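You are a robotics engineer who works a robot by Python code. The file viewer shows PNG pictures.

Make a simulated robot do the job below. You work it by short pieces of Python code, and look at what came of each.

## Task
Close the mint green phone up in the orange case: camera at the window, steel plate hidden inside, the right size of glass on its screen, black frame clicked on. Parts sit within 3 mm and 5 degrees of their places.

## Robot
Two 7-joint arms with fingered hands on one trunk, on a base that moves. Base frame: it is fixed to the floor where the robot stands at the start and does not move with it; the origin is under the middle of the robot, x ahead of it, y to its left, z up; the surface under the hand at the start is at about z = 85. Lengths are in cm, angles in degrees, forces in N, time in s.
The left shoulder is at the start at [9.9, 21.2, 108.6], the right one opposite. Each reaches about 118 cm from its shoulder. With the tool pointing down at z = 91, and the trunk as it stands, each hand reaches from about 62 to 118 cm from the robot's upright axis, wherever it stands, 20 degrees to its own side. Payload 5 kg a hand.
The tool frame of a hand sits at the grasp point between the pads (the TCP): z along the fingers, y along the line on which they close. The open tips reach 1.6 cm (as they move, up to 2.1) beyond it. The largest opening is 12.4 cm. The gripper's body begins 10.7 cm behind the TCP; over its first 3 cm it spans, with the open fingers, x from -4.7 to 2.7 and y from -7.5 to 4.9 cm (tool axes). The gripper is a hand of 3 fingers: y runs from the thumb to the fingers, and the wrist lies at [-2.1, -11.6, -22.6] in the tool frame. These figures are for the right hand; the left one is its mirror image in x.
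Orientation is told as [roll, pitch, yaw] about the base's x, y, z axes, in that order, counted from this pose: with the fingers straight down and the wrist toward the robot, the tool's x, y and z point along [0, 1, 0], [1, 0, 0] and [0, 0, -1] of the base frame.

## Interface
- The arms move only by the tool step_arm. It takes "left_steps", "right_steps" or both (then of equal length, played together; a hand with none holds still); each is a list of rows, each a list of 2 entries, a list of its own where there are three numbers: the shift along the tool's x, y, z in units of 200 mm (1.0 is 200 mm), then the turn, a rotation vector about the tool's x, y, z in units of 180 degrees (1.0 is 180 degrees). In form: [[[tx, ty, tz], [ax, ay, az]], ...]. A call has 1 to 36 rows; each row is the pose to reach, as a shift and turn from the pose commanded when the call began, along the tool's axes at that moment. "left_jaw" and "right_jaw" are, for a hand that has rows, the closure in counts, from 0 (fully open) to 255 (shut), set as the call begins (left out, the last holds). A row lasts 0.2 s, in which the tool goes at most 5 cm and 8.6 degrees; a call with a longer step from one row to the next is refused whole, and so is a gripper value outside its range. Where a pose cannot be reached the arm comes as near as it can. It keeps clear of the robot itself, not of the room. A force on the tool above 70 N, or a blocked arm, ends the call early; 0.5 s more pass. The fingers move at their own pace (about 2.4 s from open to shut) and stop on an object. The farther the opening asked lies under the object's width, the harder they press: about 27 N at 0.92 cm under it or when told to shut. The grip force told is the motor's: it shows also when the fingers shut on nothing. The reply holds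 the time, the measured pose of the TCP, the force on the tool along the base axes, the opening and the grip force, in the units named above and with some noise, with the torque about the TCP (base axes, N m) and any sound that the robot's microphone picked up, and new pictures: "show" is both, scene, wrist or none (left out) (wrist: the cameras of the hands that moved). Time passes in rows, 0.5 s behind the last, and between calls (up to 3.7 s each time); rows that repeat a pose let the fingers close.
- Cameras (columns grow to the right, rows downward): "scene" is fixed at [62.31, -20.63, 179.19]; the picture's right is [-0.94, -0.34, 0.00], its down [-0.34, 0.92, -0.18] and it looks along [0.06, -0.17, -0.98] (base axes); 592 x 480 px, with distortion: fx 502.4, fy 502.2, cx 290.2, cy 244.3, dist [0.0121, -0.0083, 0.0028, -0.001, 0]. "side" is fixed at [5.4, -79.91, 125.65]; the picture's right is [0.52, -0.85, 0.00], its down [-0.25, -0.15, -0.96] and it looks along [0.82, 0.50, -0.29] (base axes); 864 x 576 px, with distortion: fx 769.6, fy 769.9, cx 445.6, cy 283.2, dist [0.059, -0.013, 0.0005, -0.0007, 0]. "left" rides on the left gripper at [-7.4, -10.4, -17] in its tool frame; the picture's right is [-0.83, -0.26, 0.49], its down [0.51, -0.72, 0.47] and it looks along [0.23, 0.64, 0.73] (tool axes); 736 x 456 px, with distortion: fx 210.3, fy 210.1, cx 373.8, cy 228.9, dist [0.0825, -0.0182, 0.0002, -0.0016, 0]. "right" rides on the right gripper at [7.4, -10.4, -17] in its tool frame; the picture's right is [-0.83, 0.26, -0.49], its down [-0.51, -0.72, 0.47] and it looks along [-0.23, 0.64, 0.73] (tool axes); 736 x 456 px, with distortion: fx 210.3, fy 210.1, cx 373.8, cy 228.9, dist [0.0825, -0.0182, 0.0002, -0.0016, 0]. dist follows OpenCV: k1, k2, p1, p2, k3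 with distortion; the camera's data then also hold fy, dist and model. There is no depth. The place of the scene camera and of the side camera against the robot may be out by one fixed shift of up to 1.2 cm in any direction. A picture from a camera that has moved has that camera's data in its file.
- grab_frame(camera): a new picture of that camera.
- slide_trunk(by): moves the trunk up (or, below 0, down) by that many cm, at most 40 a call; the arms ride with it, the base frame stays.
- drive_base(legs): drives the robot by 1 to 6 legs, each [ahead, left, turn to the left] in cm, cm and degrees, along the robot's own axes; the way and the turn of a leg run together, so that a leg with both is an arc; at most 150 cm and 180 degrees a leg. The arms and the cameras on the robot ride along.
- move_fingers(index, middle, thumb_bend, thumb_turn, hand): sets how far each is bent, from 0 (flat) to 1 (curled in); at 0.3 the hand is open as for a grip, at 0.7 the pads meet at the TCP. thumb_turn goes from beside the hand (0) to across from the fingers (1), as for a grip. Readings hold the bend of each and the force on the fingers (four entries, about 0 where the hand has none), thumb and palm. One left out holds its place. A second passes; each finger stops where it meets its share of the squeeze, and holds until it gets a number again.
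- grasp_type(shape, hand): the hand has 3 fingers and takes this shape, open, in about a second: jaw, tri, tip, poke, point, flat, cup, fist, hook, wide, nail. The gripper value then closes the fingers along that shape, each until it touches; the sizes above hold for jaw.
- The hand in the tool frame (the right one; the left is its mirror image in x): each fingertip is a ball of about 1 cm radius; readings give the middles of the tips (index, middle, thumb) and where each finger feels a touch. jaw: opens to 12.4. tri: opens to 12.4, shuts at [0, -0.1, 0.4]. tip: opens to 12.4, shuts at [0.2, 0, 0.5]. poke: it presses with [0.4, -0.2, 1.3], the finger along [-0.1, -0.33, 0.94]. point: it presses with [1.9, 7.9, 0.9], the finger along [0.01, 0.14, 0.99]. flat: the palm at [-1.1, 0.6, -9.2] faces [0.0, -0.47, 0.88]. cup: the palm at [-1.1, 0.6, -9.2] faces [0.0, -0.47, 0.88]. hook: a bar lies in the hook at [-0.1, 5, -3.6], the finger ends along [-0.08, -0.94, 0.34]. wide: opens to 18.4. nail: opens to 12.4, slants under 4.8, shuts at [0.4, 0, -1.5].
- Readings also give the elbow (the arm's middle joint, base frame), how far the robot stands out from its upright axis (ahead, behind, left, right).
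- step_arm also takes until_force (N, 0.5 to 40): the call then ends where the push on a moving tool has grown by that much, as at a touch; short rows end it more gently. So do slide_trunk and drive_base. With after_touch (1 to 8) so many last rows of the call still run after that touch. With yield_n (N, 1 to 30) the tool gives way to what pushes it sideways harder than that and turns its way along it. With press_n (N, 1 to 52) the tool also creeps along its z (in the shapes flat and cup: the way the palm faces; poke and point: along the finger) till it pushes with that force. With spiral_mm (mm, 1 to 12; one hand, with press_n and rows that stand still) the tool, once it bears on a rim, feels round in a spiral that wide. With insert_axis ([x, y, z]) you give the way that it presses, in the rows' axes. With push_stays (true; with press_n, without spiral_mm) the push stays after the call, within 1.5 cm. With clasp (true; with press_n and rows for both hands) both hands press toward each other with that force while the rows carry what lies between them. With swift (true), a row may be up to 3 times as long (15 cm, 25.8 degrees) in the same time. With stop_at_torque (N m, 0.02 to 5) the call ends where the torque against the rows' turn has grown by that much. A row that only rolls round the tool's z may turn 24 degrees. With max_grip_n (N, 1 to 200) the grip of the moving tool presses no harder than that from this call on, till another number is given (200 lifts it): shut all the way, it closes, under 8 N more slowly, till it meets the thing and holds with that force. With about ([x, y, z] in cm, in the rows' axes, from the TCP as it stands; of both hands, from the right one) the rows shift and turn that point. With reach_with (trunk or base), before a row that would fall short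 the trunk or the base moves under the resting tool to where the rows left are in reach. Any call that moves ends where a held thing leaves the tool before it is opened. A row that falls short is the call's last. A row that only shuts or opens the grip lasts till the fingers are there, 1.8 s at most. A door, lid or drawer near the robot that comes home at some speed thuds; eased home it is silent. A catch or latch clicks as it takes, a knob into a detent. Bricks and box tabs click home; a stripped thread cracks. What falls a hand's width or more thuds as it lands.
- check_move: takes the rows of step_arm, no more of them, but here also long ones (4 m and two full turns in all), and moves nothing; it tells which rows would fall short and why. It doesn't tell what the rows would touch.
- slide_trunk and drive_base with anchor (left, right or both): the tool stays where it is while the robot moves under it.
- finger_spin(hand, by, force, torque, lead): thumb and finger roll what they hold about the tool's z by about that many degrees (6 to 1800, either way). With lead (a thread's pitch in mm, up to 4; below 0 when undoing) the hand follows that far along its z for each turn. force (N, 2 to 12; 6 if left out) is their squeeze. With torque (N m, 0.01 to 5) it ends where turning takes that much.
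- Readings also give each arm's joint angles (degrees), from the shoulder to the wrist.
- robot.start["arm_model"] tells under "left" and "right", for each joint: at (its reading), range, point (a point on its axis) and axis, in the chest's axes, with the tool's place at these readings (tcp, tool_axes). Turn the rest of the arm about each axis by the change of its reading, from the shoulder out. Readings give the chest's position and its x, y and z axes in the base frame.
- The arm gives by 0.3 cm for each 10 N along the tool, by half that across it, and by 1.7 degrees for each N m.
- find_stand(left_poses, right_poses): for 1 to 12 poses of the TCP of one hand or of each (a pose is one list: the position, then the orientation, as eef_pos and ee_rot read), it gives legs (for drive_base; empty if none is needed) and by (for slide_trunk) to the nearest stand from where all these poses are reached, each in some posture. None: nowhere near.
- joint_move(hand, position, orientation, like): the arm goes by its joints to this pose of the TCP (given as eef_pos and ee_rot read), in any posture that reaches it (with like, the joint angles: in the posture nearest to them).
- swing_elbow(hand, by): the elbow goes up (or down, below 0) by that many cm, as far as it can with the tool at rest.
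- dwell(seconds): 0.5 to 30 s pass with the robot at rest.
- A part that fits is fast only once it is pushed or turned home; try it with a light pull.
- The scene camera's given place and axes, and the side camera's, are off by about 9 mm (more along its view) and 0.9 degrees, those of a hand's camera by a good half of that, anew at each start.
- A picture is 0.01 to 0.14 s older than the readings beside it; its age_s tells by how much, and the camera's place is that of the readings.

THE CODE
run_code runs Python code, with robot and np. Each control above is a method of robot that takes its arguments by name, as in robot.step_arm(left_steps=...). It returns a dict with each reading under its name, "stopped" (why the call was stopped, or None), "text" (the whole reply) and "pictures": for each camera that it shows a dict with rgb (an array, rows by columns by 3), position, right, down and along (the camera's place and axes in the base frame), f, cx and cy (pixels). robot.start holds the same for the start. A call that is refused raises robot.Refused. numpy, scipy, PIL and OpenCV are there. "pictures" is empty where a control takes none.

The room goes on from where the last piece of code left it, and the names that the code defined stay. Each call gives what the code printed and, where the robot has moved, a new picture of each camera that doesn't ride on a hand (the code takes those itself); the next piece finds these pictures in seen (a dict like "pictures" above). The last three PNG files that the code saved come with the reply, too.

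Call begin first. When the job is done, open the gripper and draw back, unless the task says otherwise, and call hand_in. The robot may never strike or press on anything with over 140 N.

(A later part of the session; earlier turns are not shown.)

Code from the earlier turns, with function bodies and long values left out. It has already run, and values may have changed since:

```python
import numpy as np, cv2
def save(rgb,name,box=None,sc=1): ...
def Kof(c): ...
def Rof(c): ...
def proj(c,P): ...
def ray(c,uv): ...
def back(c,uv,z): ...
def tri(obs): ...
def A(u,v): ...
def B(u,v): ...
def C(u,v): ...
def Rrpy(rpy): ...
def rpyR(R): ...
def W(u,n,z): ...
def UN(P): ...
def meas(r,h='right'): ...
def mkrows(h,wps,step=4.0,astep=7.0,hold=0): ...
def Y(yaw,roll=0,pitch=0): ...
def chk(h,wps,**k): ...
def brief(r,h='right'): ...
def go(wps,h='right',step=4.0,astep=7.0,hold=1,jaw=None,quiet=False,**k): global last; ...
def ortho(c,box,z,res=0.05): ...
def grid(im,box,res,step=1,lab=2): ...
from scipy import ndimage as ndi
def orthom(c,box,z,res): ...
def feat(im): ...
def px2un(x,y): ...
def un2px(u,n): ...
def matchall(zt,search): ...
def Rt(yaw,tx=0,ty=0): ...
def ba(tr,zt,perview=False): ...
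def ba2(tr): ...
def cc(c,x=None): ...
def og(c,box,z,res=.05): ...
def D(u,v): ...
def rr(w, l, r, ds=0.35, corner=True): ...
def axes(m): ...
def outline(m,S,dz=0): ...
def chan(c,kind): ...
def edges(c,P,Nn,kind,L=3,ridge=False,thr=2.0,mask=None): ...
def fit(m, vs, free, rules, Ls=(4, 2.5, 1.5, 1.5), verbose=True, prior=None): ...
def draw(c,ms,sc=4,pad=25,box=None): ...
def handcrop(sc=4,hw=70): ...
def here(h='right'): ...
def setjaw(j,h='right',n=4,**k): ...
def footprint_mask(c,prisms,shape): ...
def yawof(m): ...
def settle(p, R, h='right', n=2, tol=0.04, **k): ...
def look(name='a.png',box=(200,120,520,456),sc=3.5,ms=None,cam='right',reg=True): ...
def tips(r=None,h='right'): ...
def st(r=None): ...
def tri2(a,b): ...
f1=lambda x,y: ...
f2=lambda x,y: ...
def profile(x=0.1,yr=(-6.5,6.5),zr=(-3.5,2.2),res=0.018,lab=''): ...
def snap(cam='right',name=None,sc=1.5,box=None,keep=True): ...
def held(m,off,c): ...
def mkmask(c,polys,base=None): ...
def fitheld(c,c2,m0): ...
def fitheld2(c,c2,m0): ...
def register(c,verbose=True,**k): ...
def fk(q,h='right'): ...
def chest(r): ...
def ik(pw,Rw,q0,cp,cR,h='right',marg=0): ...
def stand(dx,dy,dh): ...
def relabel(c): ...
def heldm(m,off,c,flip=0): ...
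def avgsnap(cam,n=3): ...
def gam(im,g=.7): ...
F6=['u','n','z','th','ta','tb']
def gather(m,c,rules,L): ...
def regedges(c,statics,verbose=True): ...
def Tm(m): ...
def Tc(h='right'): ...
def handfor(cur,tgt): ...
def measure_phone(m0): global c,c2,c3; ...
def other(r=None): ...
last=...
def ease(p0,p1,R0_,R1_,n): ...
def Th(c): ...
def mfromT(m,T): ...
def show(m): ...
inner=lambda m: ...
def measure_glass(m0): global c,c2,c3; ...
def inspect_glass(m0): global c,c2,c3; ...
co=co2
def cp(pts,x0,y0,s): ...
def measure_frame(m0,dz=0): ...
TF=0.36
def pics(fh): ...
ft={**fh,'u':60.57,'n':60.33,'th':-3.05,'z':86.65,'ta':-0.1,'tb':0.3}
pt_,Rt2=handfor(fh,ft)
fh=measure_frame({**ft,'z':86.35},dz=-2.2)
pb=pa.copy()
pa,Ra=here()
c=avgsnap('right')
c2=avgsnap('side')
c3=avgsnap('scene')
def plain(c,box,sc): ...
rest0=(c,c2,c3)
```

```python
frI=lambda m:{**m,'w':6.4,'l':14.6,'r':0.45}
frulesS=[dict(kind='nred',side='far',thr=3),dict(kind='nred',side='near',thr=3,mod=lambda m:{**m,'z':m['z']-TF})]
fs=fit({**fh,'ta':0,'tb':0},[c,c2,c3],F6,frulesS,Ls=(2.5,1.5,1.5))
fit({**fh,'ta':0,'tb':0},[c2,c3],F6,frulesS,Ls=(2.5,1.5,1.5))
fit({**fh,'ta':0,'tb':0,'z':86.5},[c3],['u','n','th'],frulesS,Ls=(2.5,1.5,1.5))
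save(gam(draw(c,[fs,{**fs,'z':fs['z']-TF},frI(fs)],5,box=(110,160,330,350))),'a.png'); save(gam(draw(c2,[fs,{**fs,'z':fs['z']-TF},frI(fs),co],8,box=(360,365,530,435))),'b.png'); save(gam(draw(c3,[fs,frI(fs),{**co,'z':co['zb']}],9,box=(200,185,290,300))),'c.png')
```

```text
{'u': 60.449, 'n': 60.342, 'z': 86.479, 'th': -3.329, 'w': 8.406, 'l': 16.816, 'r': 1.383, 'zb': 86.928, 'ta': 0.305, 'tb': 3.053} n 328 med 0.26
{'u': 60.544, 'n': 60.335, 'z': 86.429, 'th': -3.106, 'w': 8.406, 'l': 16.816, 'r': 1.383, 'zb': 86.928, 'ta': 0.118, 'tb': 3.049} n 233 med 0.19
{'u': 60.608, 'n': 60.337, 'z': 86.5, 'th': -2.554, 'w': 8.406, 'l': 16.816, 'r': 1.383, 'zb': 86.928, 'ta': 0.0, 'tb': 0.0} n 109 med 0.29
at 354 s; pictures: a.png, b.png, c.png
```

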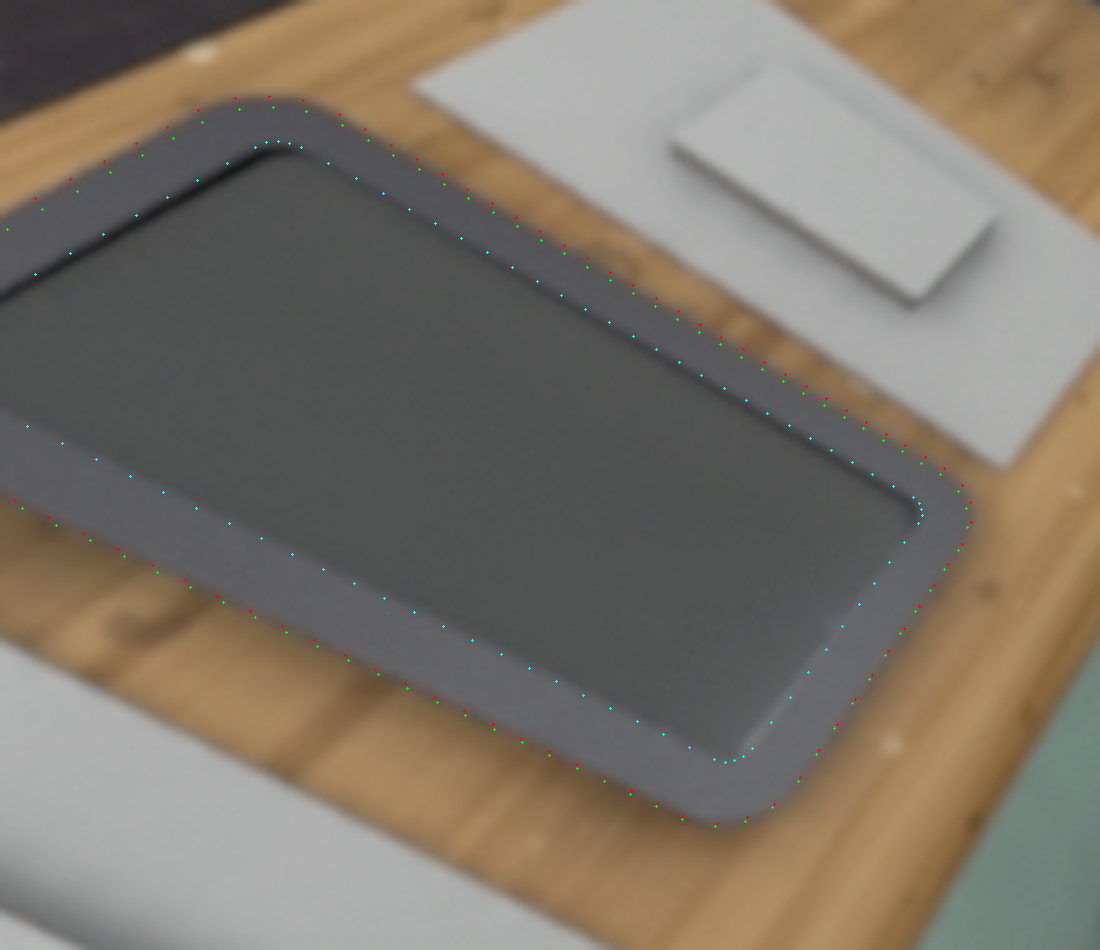

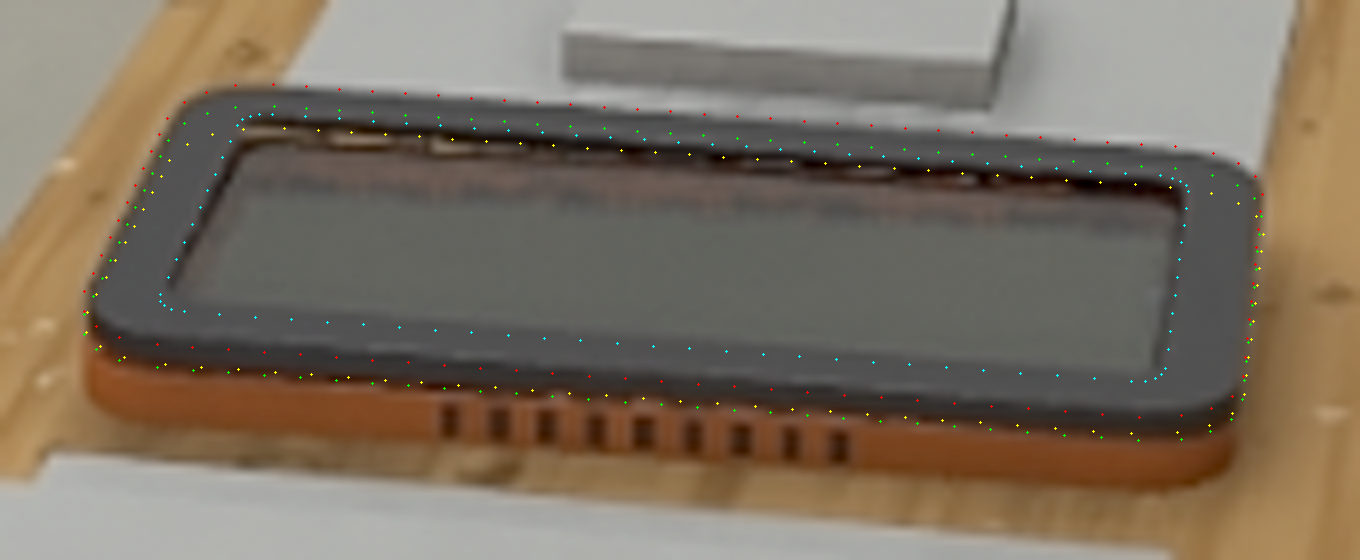

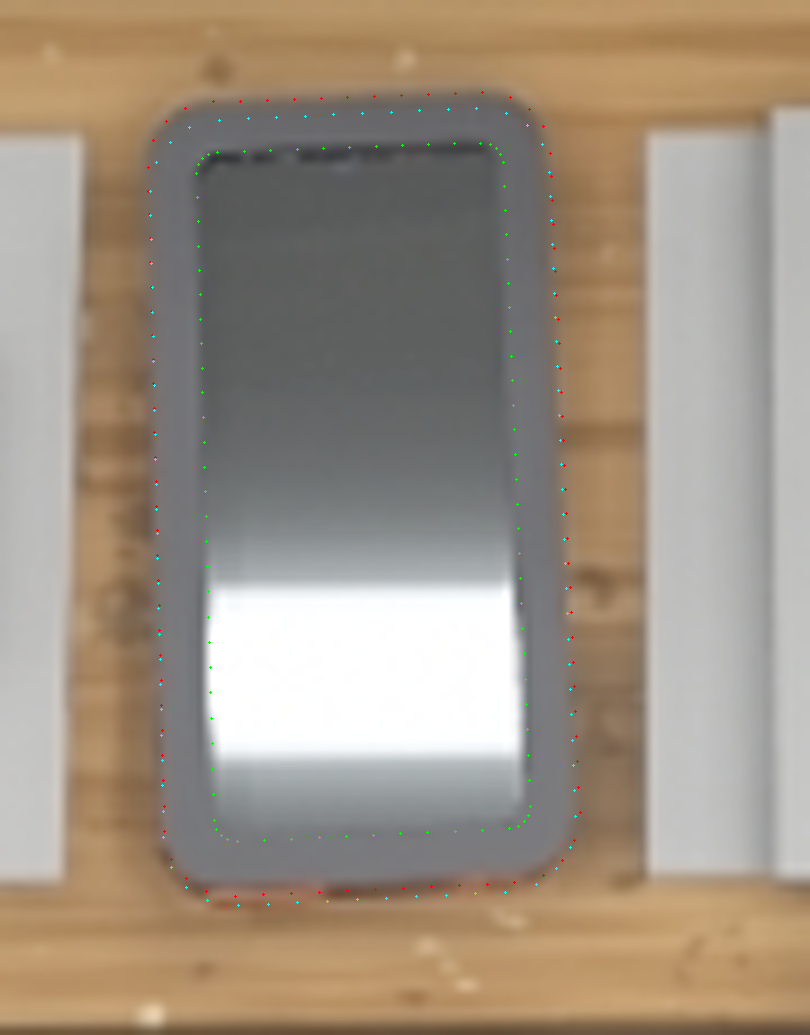

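```python
views=[]
for i,(u_,n_) in enumerate([(75.6,66.5),(66.0,66.5)]):
    pa,Ra=here(); tg=W(u_,n_,93.0)
    go(ease(pa,tg,Ra,Y(23),9),hold=4); 
    cv_=avgsnap('right',4); register(cv_); print('cam',UN(cc(cv_)['position'])); views.append(cv_)
    q=proj(cc(cv_),outline(fs,rr(fs['w'],fs['l'],fs['r'],.5))[0]); x0,y0=np.maximum(q.min(0)-15,0).astype(int); x1,y1=np.minimum(q.max(0)+15,[736,456]).astype(int)
    save(plain(cv_,(x0,y0,x1,y1),5),'ab'[i]+'.png'); print((x0,y0,x1,y1))
```

```text
t 356.2 stop None | UN [75.32 66.4  92.96] rot [0.2, 0.2, 22.8] F [-0.28, -0.04, -0.33] w 8.69 gf 0.1 | err [-0.28 -0.1  -0.04] q [2.9, 137.0, -4.9, 83.0, -12.4, 25.9, 142.7]
    ["right joints allow a turn about the tool's z of: [20.0, -110.0]"]
reg e [ 0.01 -0.01 -0.11  0.15 -0.05 -0.08] tcp [75.45 66.51 92.95] rot [ 0.29  0.4  22.9 ] | tcp-cmd [-0.15  0.01 -0.05]
cam [ 64.95  60.46 109.62]
(np.int64(0), np.int64(328), np.int64(328), np.int64(456))
t 358.9 stop None | UN [66.02 66.51 93.01] rot [0.2, 0.2, 22.8] F [0.1, -0.15, 0.05] w 8.69 gf 0.1 | err [0.02 0.01 0.01] q [16.8, 134.9, -16.5, 96.2, -13.9, 21.8, 140.2]
    ["right joints allow a turn about the tool's z of: [20.0, -350.0]"]
reg e [-0.06  0.07 -0.03 -0.03  0.02 -0.07] tcp [66.03 66.57 92.98] rot [ 0.26  0.26 22.88] | tcp-cmd [ 0.03  0.07 -0.02]
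cam [ 55.49  60.51 109.62]
(np.int64(104), np.int64(221), np.int64(369), np.int64(405))
at 359 s; pictures: scene, side, a.png, b.png
```

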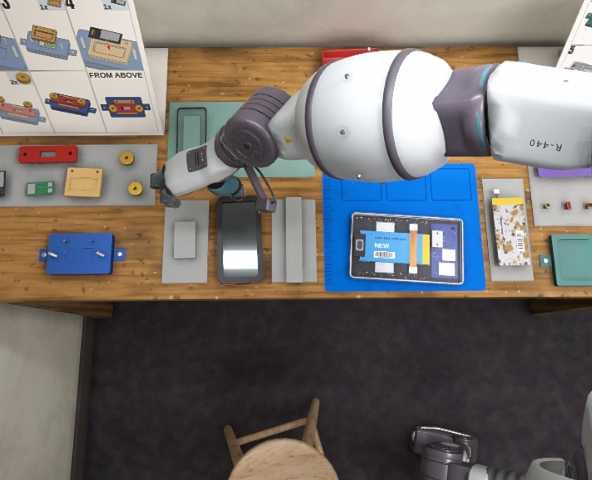

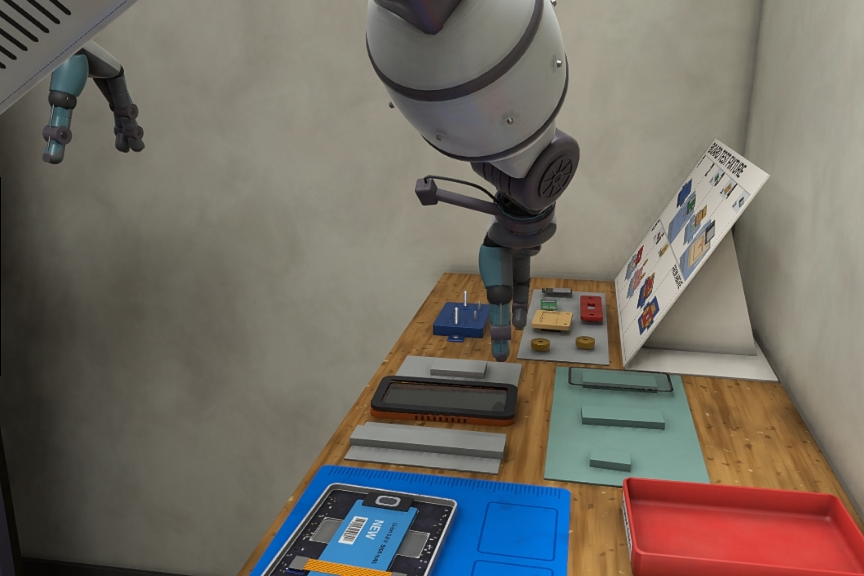

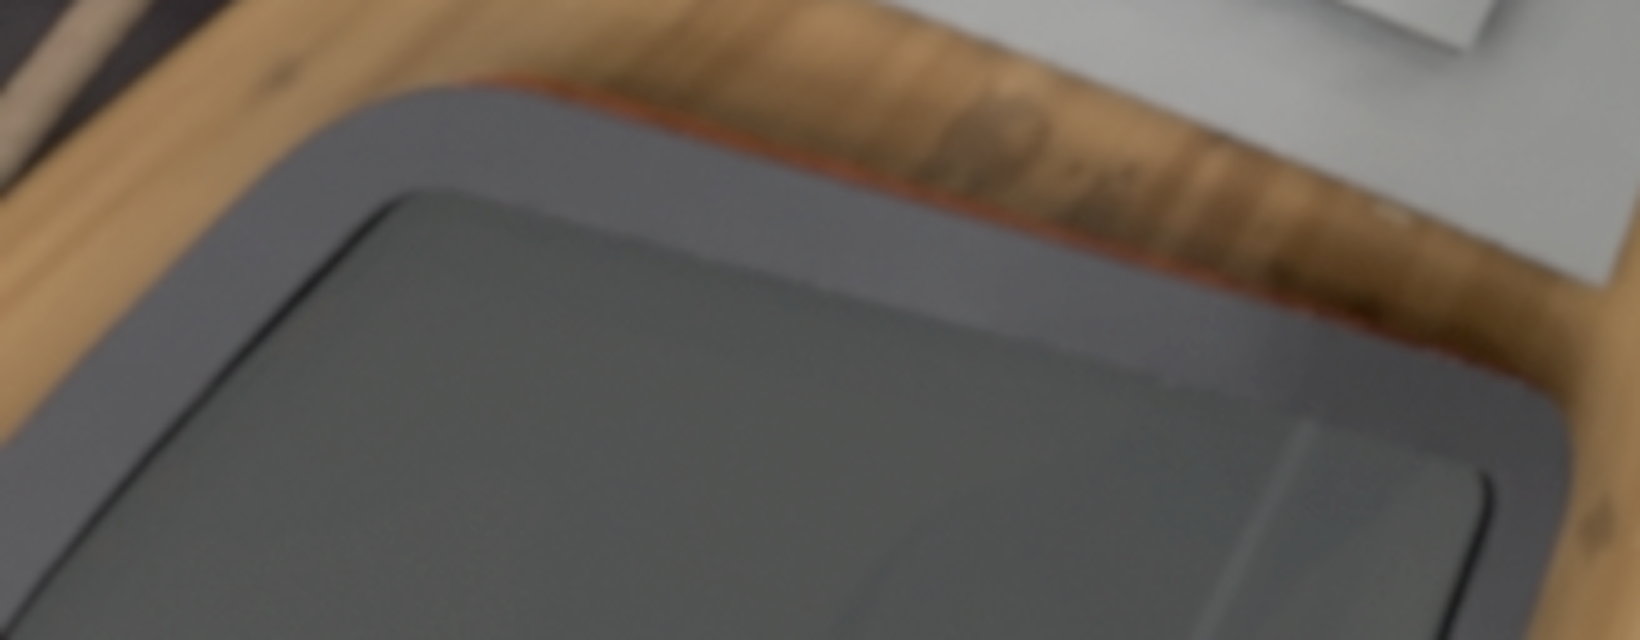

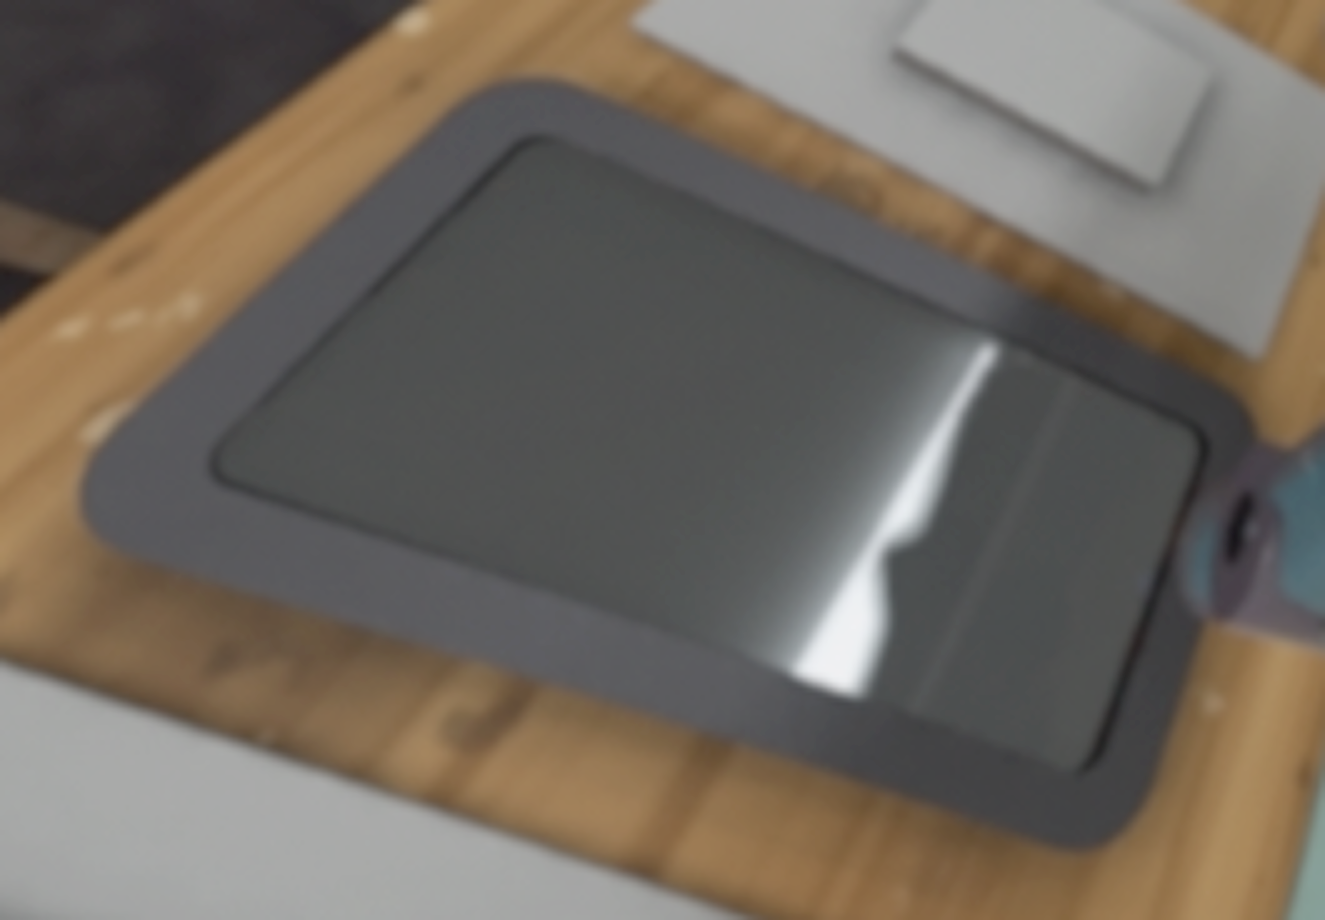

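```python
Rn=Rt(23.2,-4)
th_t=np.array(last['right_fingertips'][2])
def thumb_at(u,n,z): return W(u,n,z)-Rn@th_t
print(UN(thumb_at(55.15,60.0,86.55)+np.array(last['right_fingertips'])@Rn.T))
pa,Ra=here(); h1=thumb_at(55.15,60.0,90.5); h2=thumb_at(55.15,60.0,87.3)
go(ease(pa,h1,Ra,Rn,8)+ease(h1,h2,Rn,Rn,7),hold=4); st(); print(tips())
c=avgsnap('right'); register(c); print(UN(c['tcp']+np.array(last['right_fingertips'])@c['R'].T))
c2=avgsnap('side'); save(plain(c2,(355,350,535,440),7),'b.png'); save(plain(c,(230,170,480,380),4),'a.png')
```

```text
[[65.95 58.56 87.08]
 [65.89 60.89 87.2 ]
 [55.15 60.   86.55]]
t 362.8 stop None | UN [60.54 59.62 87.81] rot [0.1, -3.7, 23.1] F [-0.19, -0.2, -0.12] w 8.69 gf 0.0 | err [-0.05 -0.06 -0.2 ] q [23.1, 133.9, -22.6, 113.1, -16.1, 5.7, 140.0]
    ["right joints allow a turn about the tool's z of: [20.0, -360.0]"]
t 362.8 w 8.69 gf 0.0 tips [[0.84, 5.39, 0.56], [-1.48, 5.22, 0.43], [-0.03, -5.48, 0.33]] touch None ff [0.0, 0.0, 0.0, 0.0, 0.0, 0.0] F [-0.19, -0.2, -0.12] None
[[65.9  58.51 87.6 ]
 [65.84 60.83 87.72]
 [55.1  59.93 87.13]]
reg e [ 0.03  0.06 -0.04 -0.02 -0.03  0.03] tcp [60.61 59.71 87.97] rot [ 0.19 -3.65 23.08] | tcp-cmd [ 0.03  0.02 -0.04]
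[[65.98 58.6  87.75]
 [65.92 60.92 87.87]
 [55.18 60.01 87.29]]
at 363 s; pictures: scene, side, b.png, a.png
```

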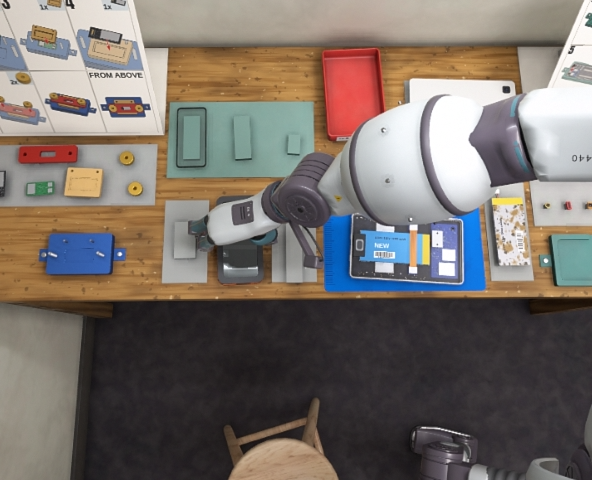

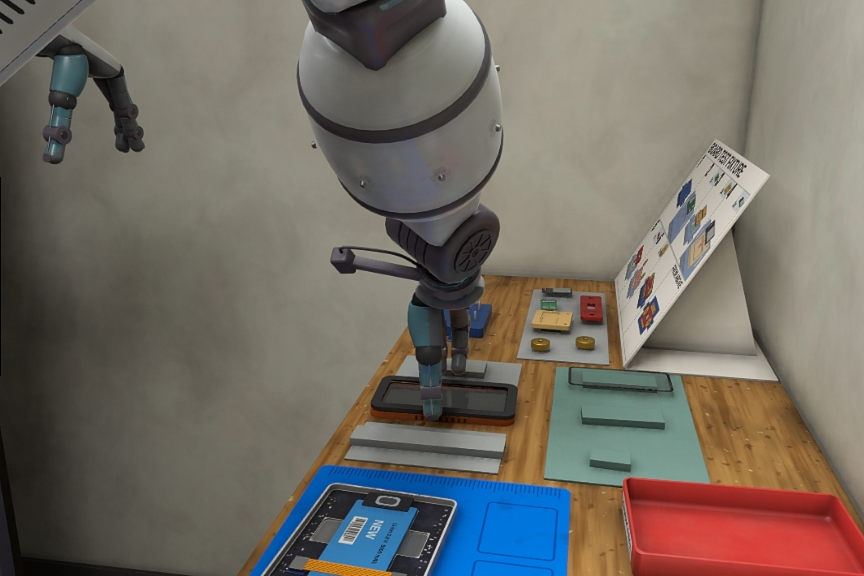

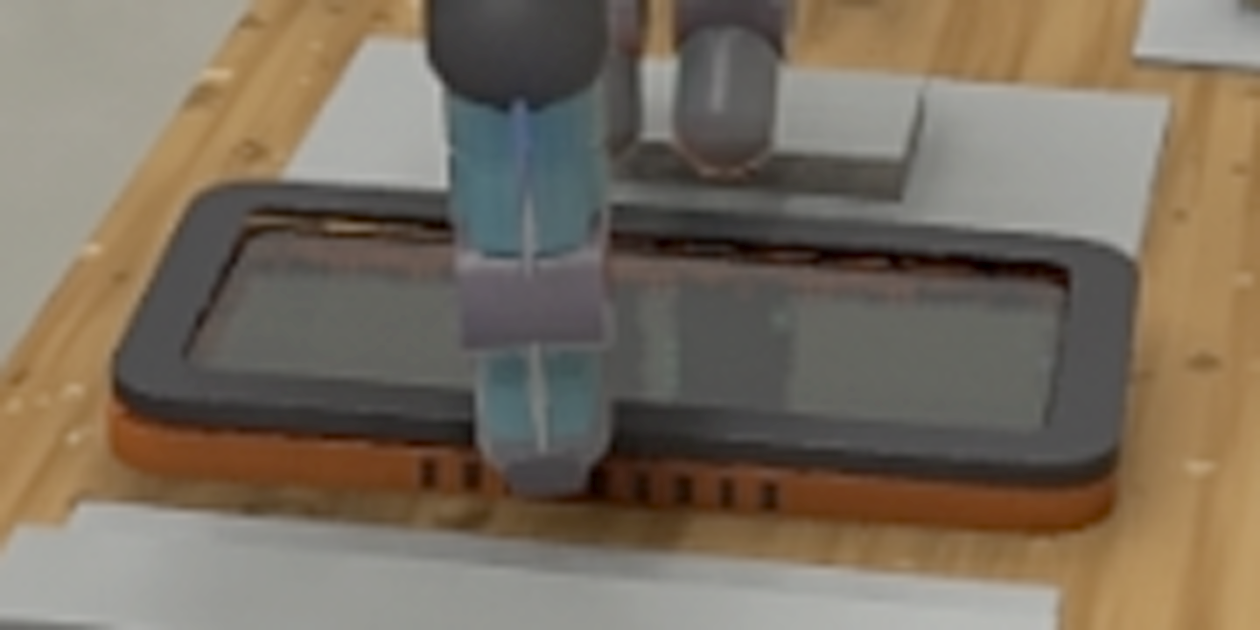

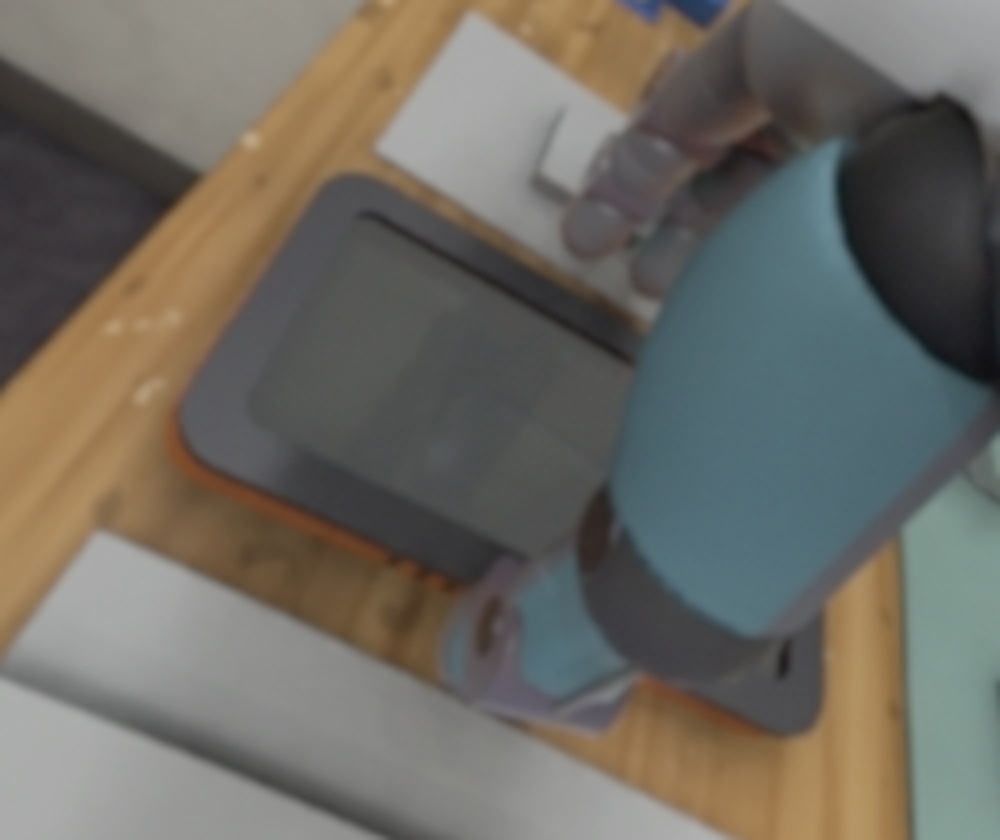

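```python
def railpos(cs):
    # subpixel row of the far rail's top edge at two columns bands, and of the case's bottom edge
    g=cs['rgb'].astype(np.float32)[...,0]; out=[]
    for (xa,xb,ya,yb,sg) in [(398,420,372,383,-1),(485,505,378,389,-1),(385,410,405,415,1),(480,505,413,423,1)]:
        ys=[]
        for x in range(xa,xb):
            pr=ndi.gaussian_filter1d(g[ya-3:yb+3,x],0.7,order=1)[3:-3]*sg; i=int(np.clip(pr.argmax(),1,len(pr)-2)); a,b,d=pr[i-1:i+2]; ys.append(ya+i+(a-d)/(2*(a-2*b+d)-1e-9))
        out.append(np.mean(ys))
    return np.round(out,2)
rp0=railpos(c2); print(rp0, railpos(rest0[1]))
pa,Ra=here(); pb=pa.copy(); pb[2]-=0.75
go(ease(pa,pb,Ra,Ra,5),hold=3,until_force=2.0); st(); print(tips())
for i in range(6):
    pa,Ra=here(); pb=pa+W(0.08,0,0)-W(0,0,0)
    if last['stopped']: break
    go((pb,Ra),hold=3,quiet=True); cs=avgsnap('side',2); rp=railpos(cs)
    print(i,tips()[2],last['right_finger forces'],last.get('right_mean force'),rp-rp0); other()
    if (rp-rp0)[:2].min()>1.0 or max(last['right_finger forces'])>2.5: break
c2=cs; c=avgsnap('right'); save(plain(c2,(355,350,535,440),7),'b.png'); save(plain(c,(230,170,480,380),4),'a.png')
```

```text
[375.98 382.18 412.09 418.73] [376.08 382.22 412.11 418.72]
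t 364.6 stop None | UN [60.37 59.69 87.29] rot [0.1, -3.7, 23.1] F [0.2, 0.41, -0.15] w 8.69 gf 0.0 | err [-0.21  0.    0.03] q [22.5, 133.4, -22.5, 113.2, -16.2, 5.1, 139.7]
    ["right joints allow a turn about the tool's z of: [20.0, -360.0]"]
t 364.6 w 8.69 gf 0.0 tips [[0.84, 5.39, 0.56], [-1.48, 5.22, 0.43], [-0.03, -5.48, 0.33]] touch None ff [0.0, 0.1, 0.0, 0.1, 0.0, 0.0] F [0.2, 0.41, -0.15] None
[[65.74 58.57 87.08]
 [65.68 60.9  87.2 ]
 [54.93 59.99 86.61]]
0 [55.09 59.97 86.66] [0.0, 0.0, 0.0, 0.1, 0.1, 0.0] [0.08, -0.04, 0.07] [ 1.15  1.53 -0.64 -0.46]
[]
at 366 s; pictures: scene, side, b.png, a.png
```

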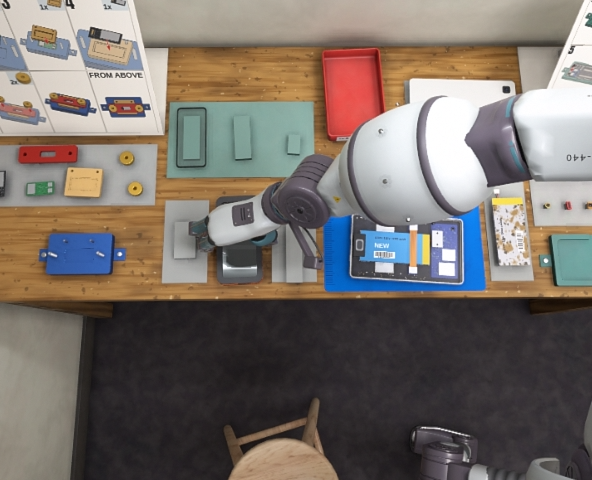

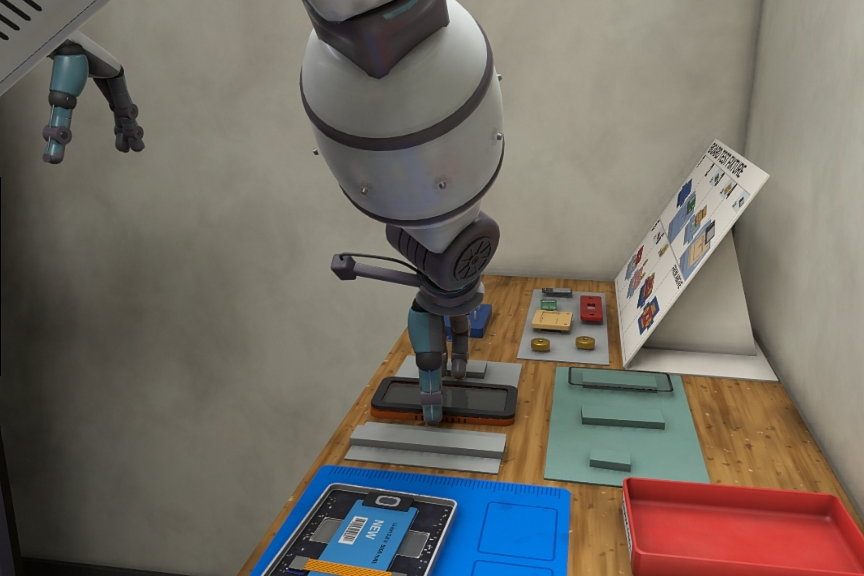

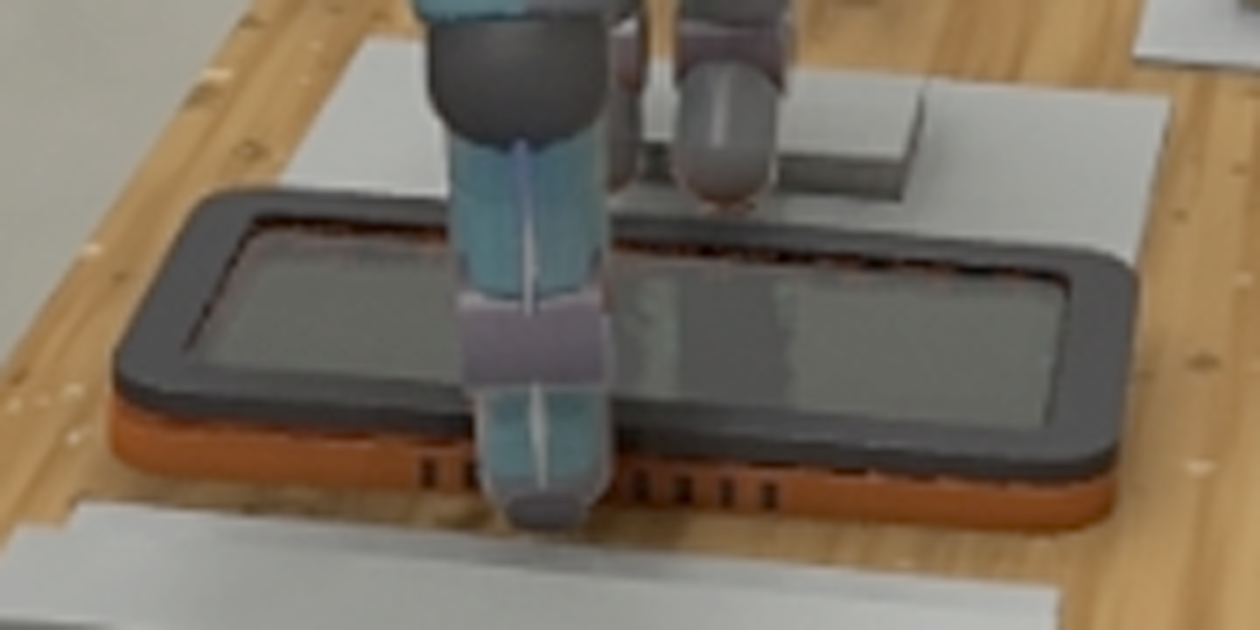

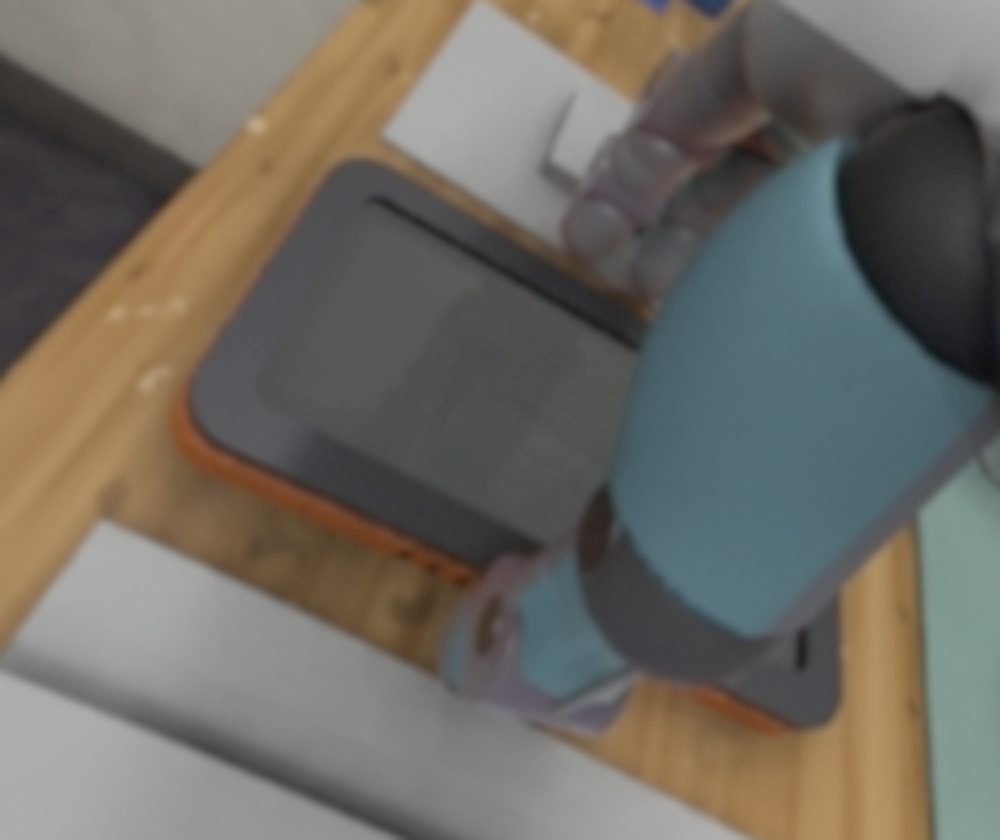

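```python
pa,Ra=here(); pb=pa+W(-0.25,0,0.2)-W(0,0,0); pc=pb.copy(); pc[2]=91
go(ease(pa,pb,Ra,Ra,3)+ease(pb,pc,Ra,Ra,5),hold=1); other()
def lookedges(poses):
    vs=[]
    for i,(u_,n_) in enumerate(poses):
        pa,Ra=here(); tg=W(u_,n_,93.0)
        go(ease(pa,tg,Ra,Y(23),9),hold=4,quiet=True); other()
        cv_=avgsnap('right',4); register(cv_); print('cam',UN(cc(cv_)['position'])); vs.append(cv_)
        q=proj(cc(cv_),outline(fs,rr(fs['w'],fs['l'],fs['r'],.5))[0]); x0,y0=np.maximum(q.min(0)-15,0).astype(int); x1,y1=np.minimum(q.max(0)+15,[736,456]).astype(int)
        save(plain(cv_,(x0,y0,x1,y1),5),'ab'[i]+'.png')
    return vs
views=lookedges([(66.0,66.5),(75.6,66.5)])
c2=avgsnap('side'); c3=avgsnap('scene'); print(railpos(c2)-rp0); rp1=railpos(c2)
fs=fit({**fs,'ta':0,'tb':0,'z':86.3,'u':60.6},views+[c2,c3],F6,frulesS,Ls=(2.5,1.5,1.5))
fit(fs,[c2,c3],F6,frulesS,Ls=(2.5,1.5,1.5))
save(plain(c2,(355,350,535,440),7),'c.png'); rest1=(views,c2,c3)
```

```text
t 367.5 stop None | UN [60.12 59.63 90.85] rot [0.0, -3.7, 23.1] F [-0.5, 1.0, 0.0] w 8.69 gf 0.1 | err [-0.3  -0.06 -0.15] q [26.0, 135.8, -23.5, 113.2, -14.5, 8.4, 139.8]
    ["right joints allow a turn about the tool's z of: [10.0, -360.0]"]
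[]
[]
reg e [ 0.08  0.01 -0.09 -0.15 -0.14 -0.07] tcp [66.   66.55 92.97] rot [ 0.22 -0.2  23.19] | tcp-cmd [ 0.    0.05 -0.03]
cam [ 55.3   60.53 109.52]
[]
reg e [ 0.01  0.   -0.06  0.14  0.01 -0.03] tcp [75.61 66.48 92.88] rot [ 0.24 -0.03 23.2 ] | tcp-cmd [ 0.01 -0.02 -0.12]
cam [ 64.95  60.47 109.47]
[ 1.16  1.56 -0.5  -0.49]
{'u': 60.657, 'n': 60.326, 'z': 86.319, 'th': -2.923, 'w': 8.406, 'l': 16.816, 'r': 1.383, 'zb': 86.928, 'ta': 0.191, 'tb': 1.496} n 580 med 0.25
{'u': 60.723, 'n': 60.305, 'z': 86.294, 'th': -2.625, 'w': 8.406, 'l': 16.816, 'r': 1.383, 'zb': 86.928, 'ta': 0.242, 'tb': 1.473} n 233 med 0.19
at 373 s; pictures: scene, side, a.png, b.png, c.png
```

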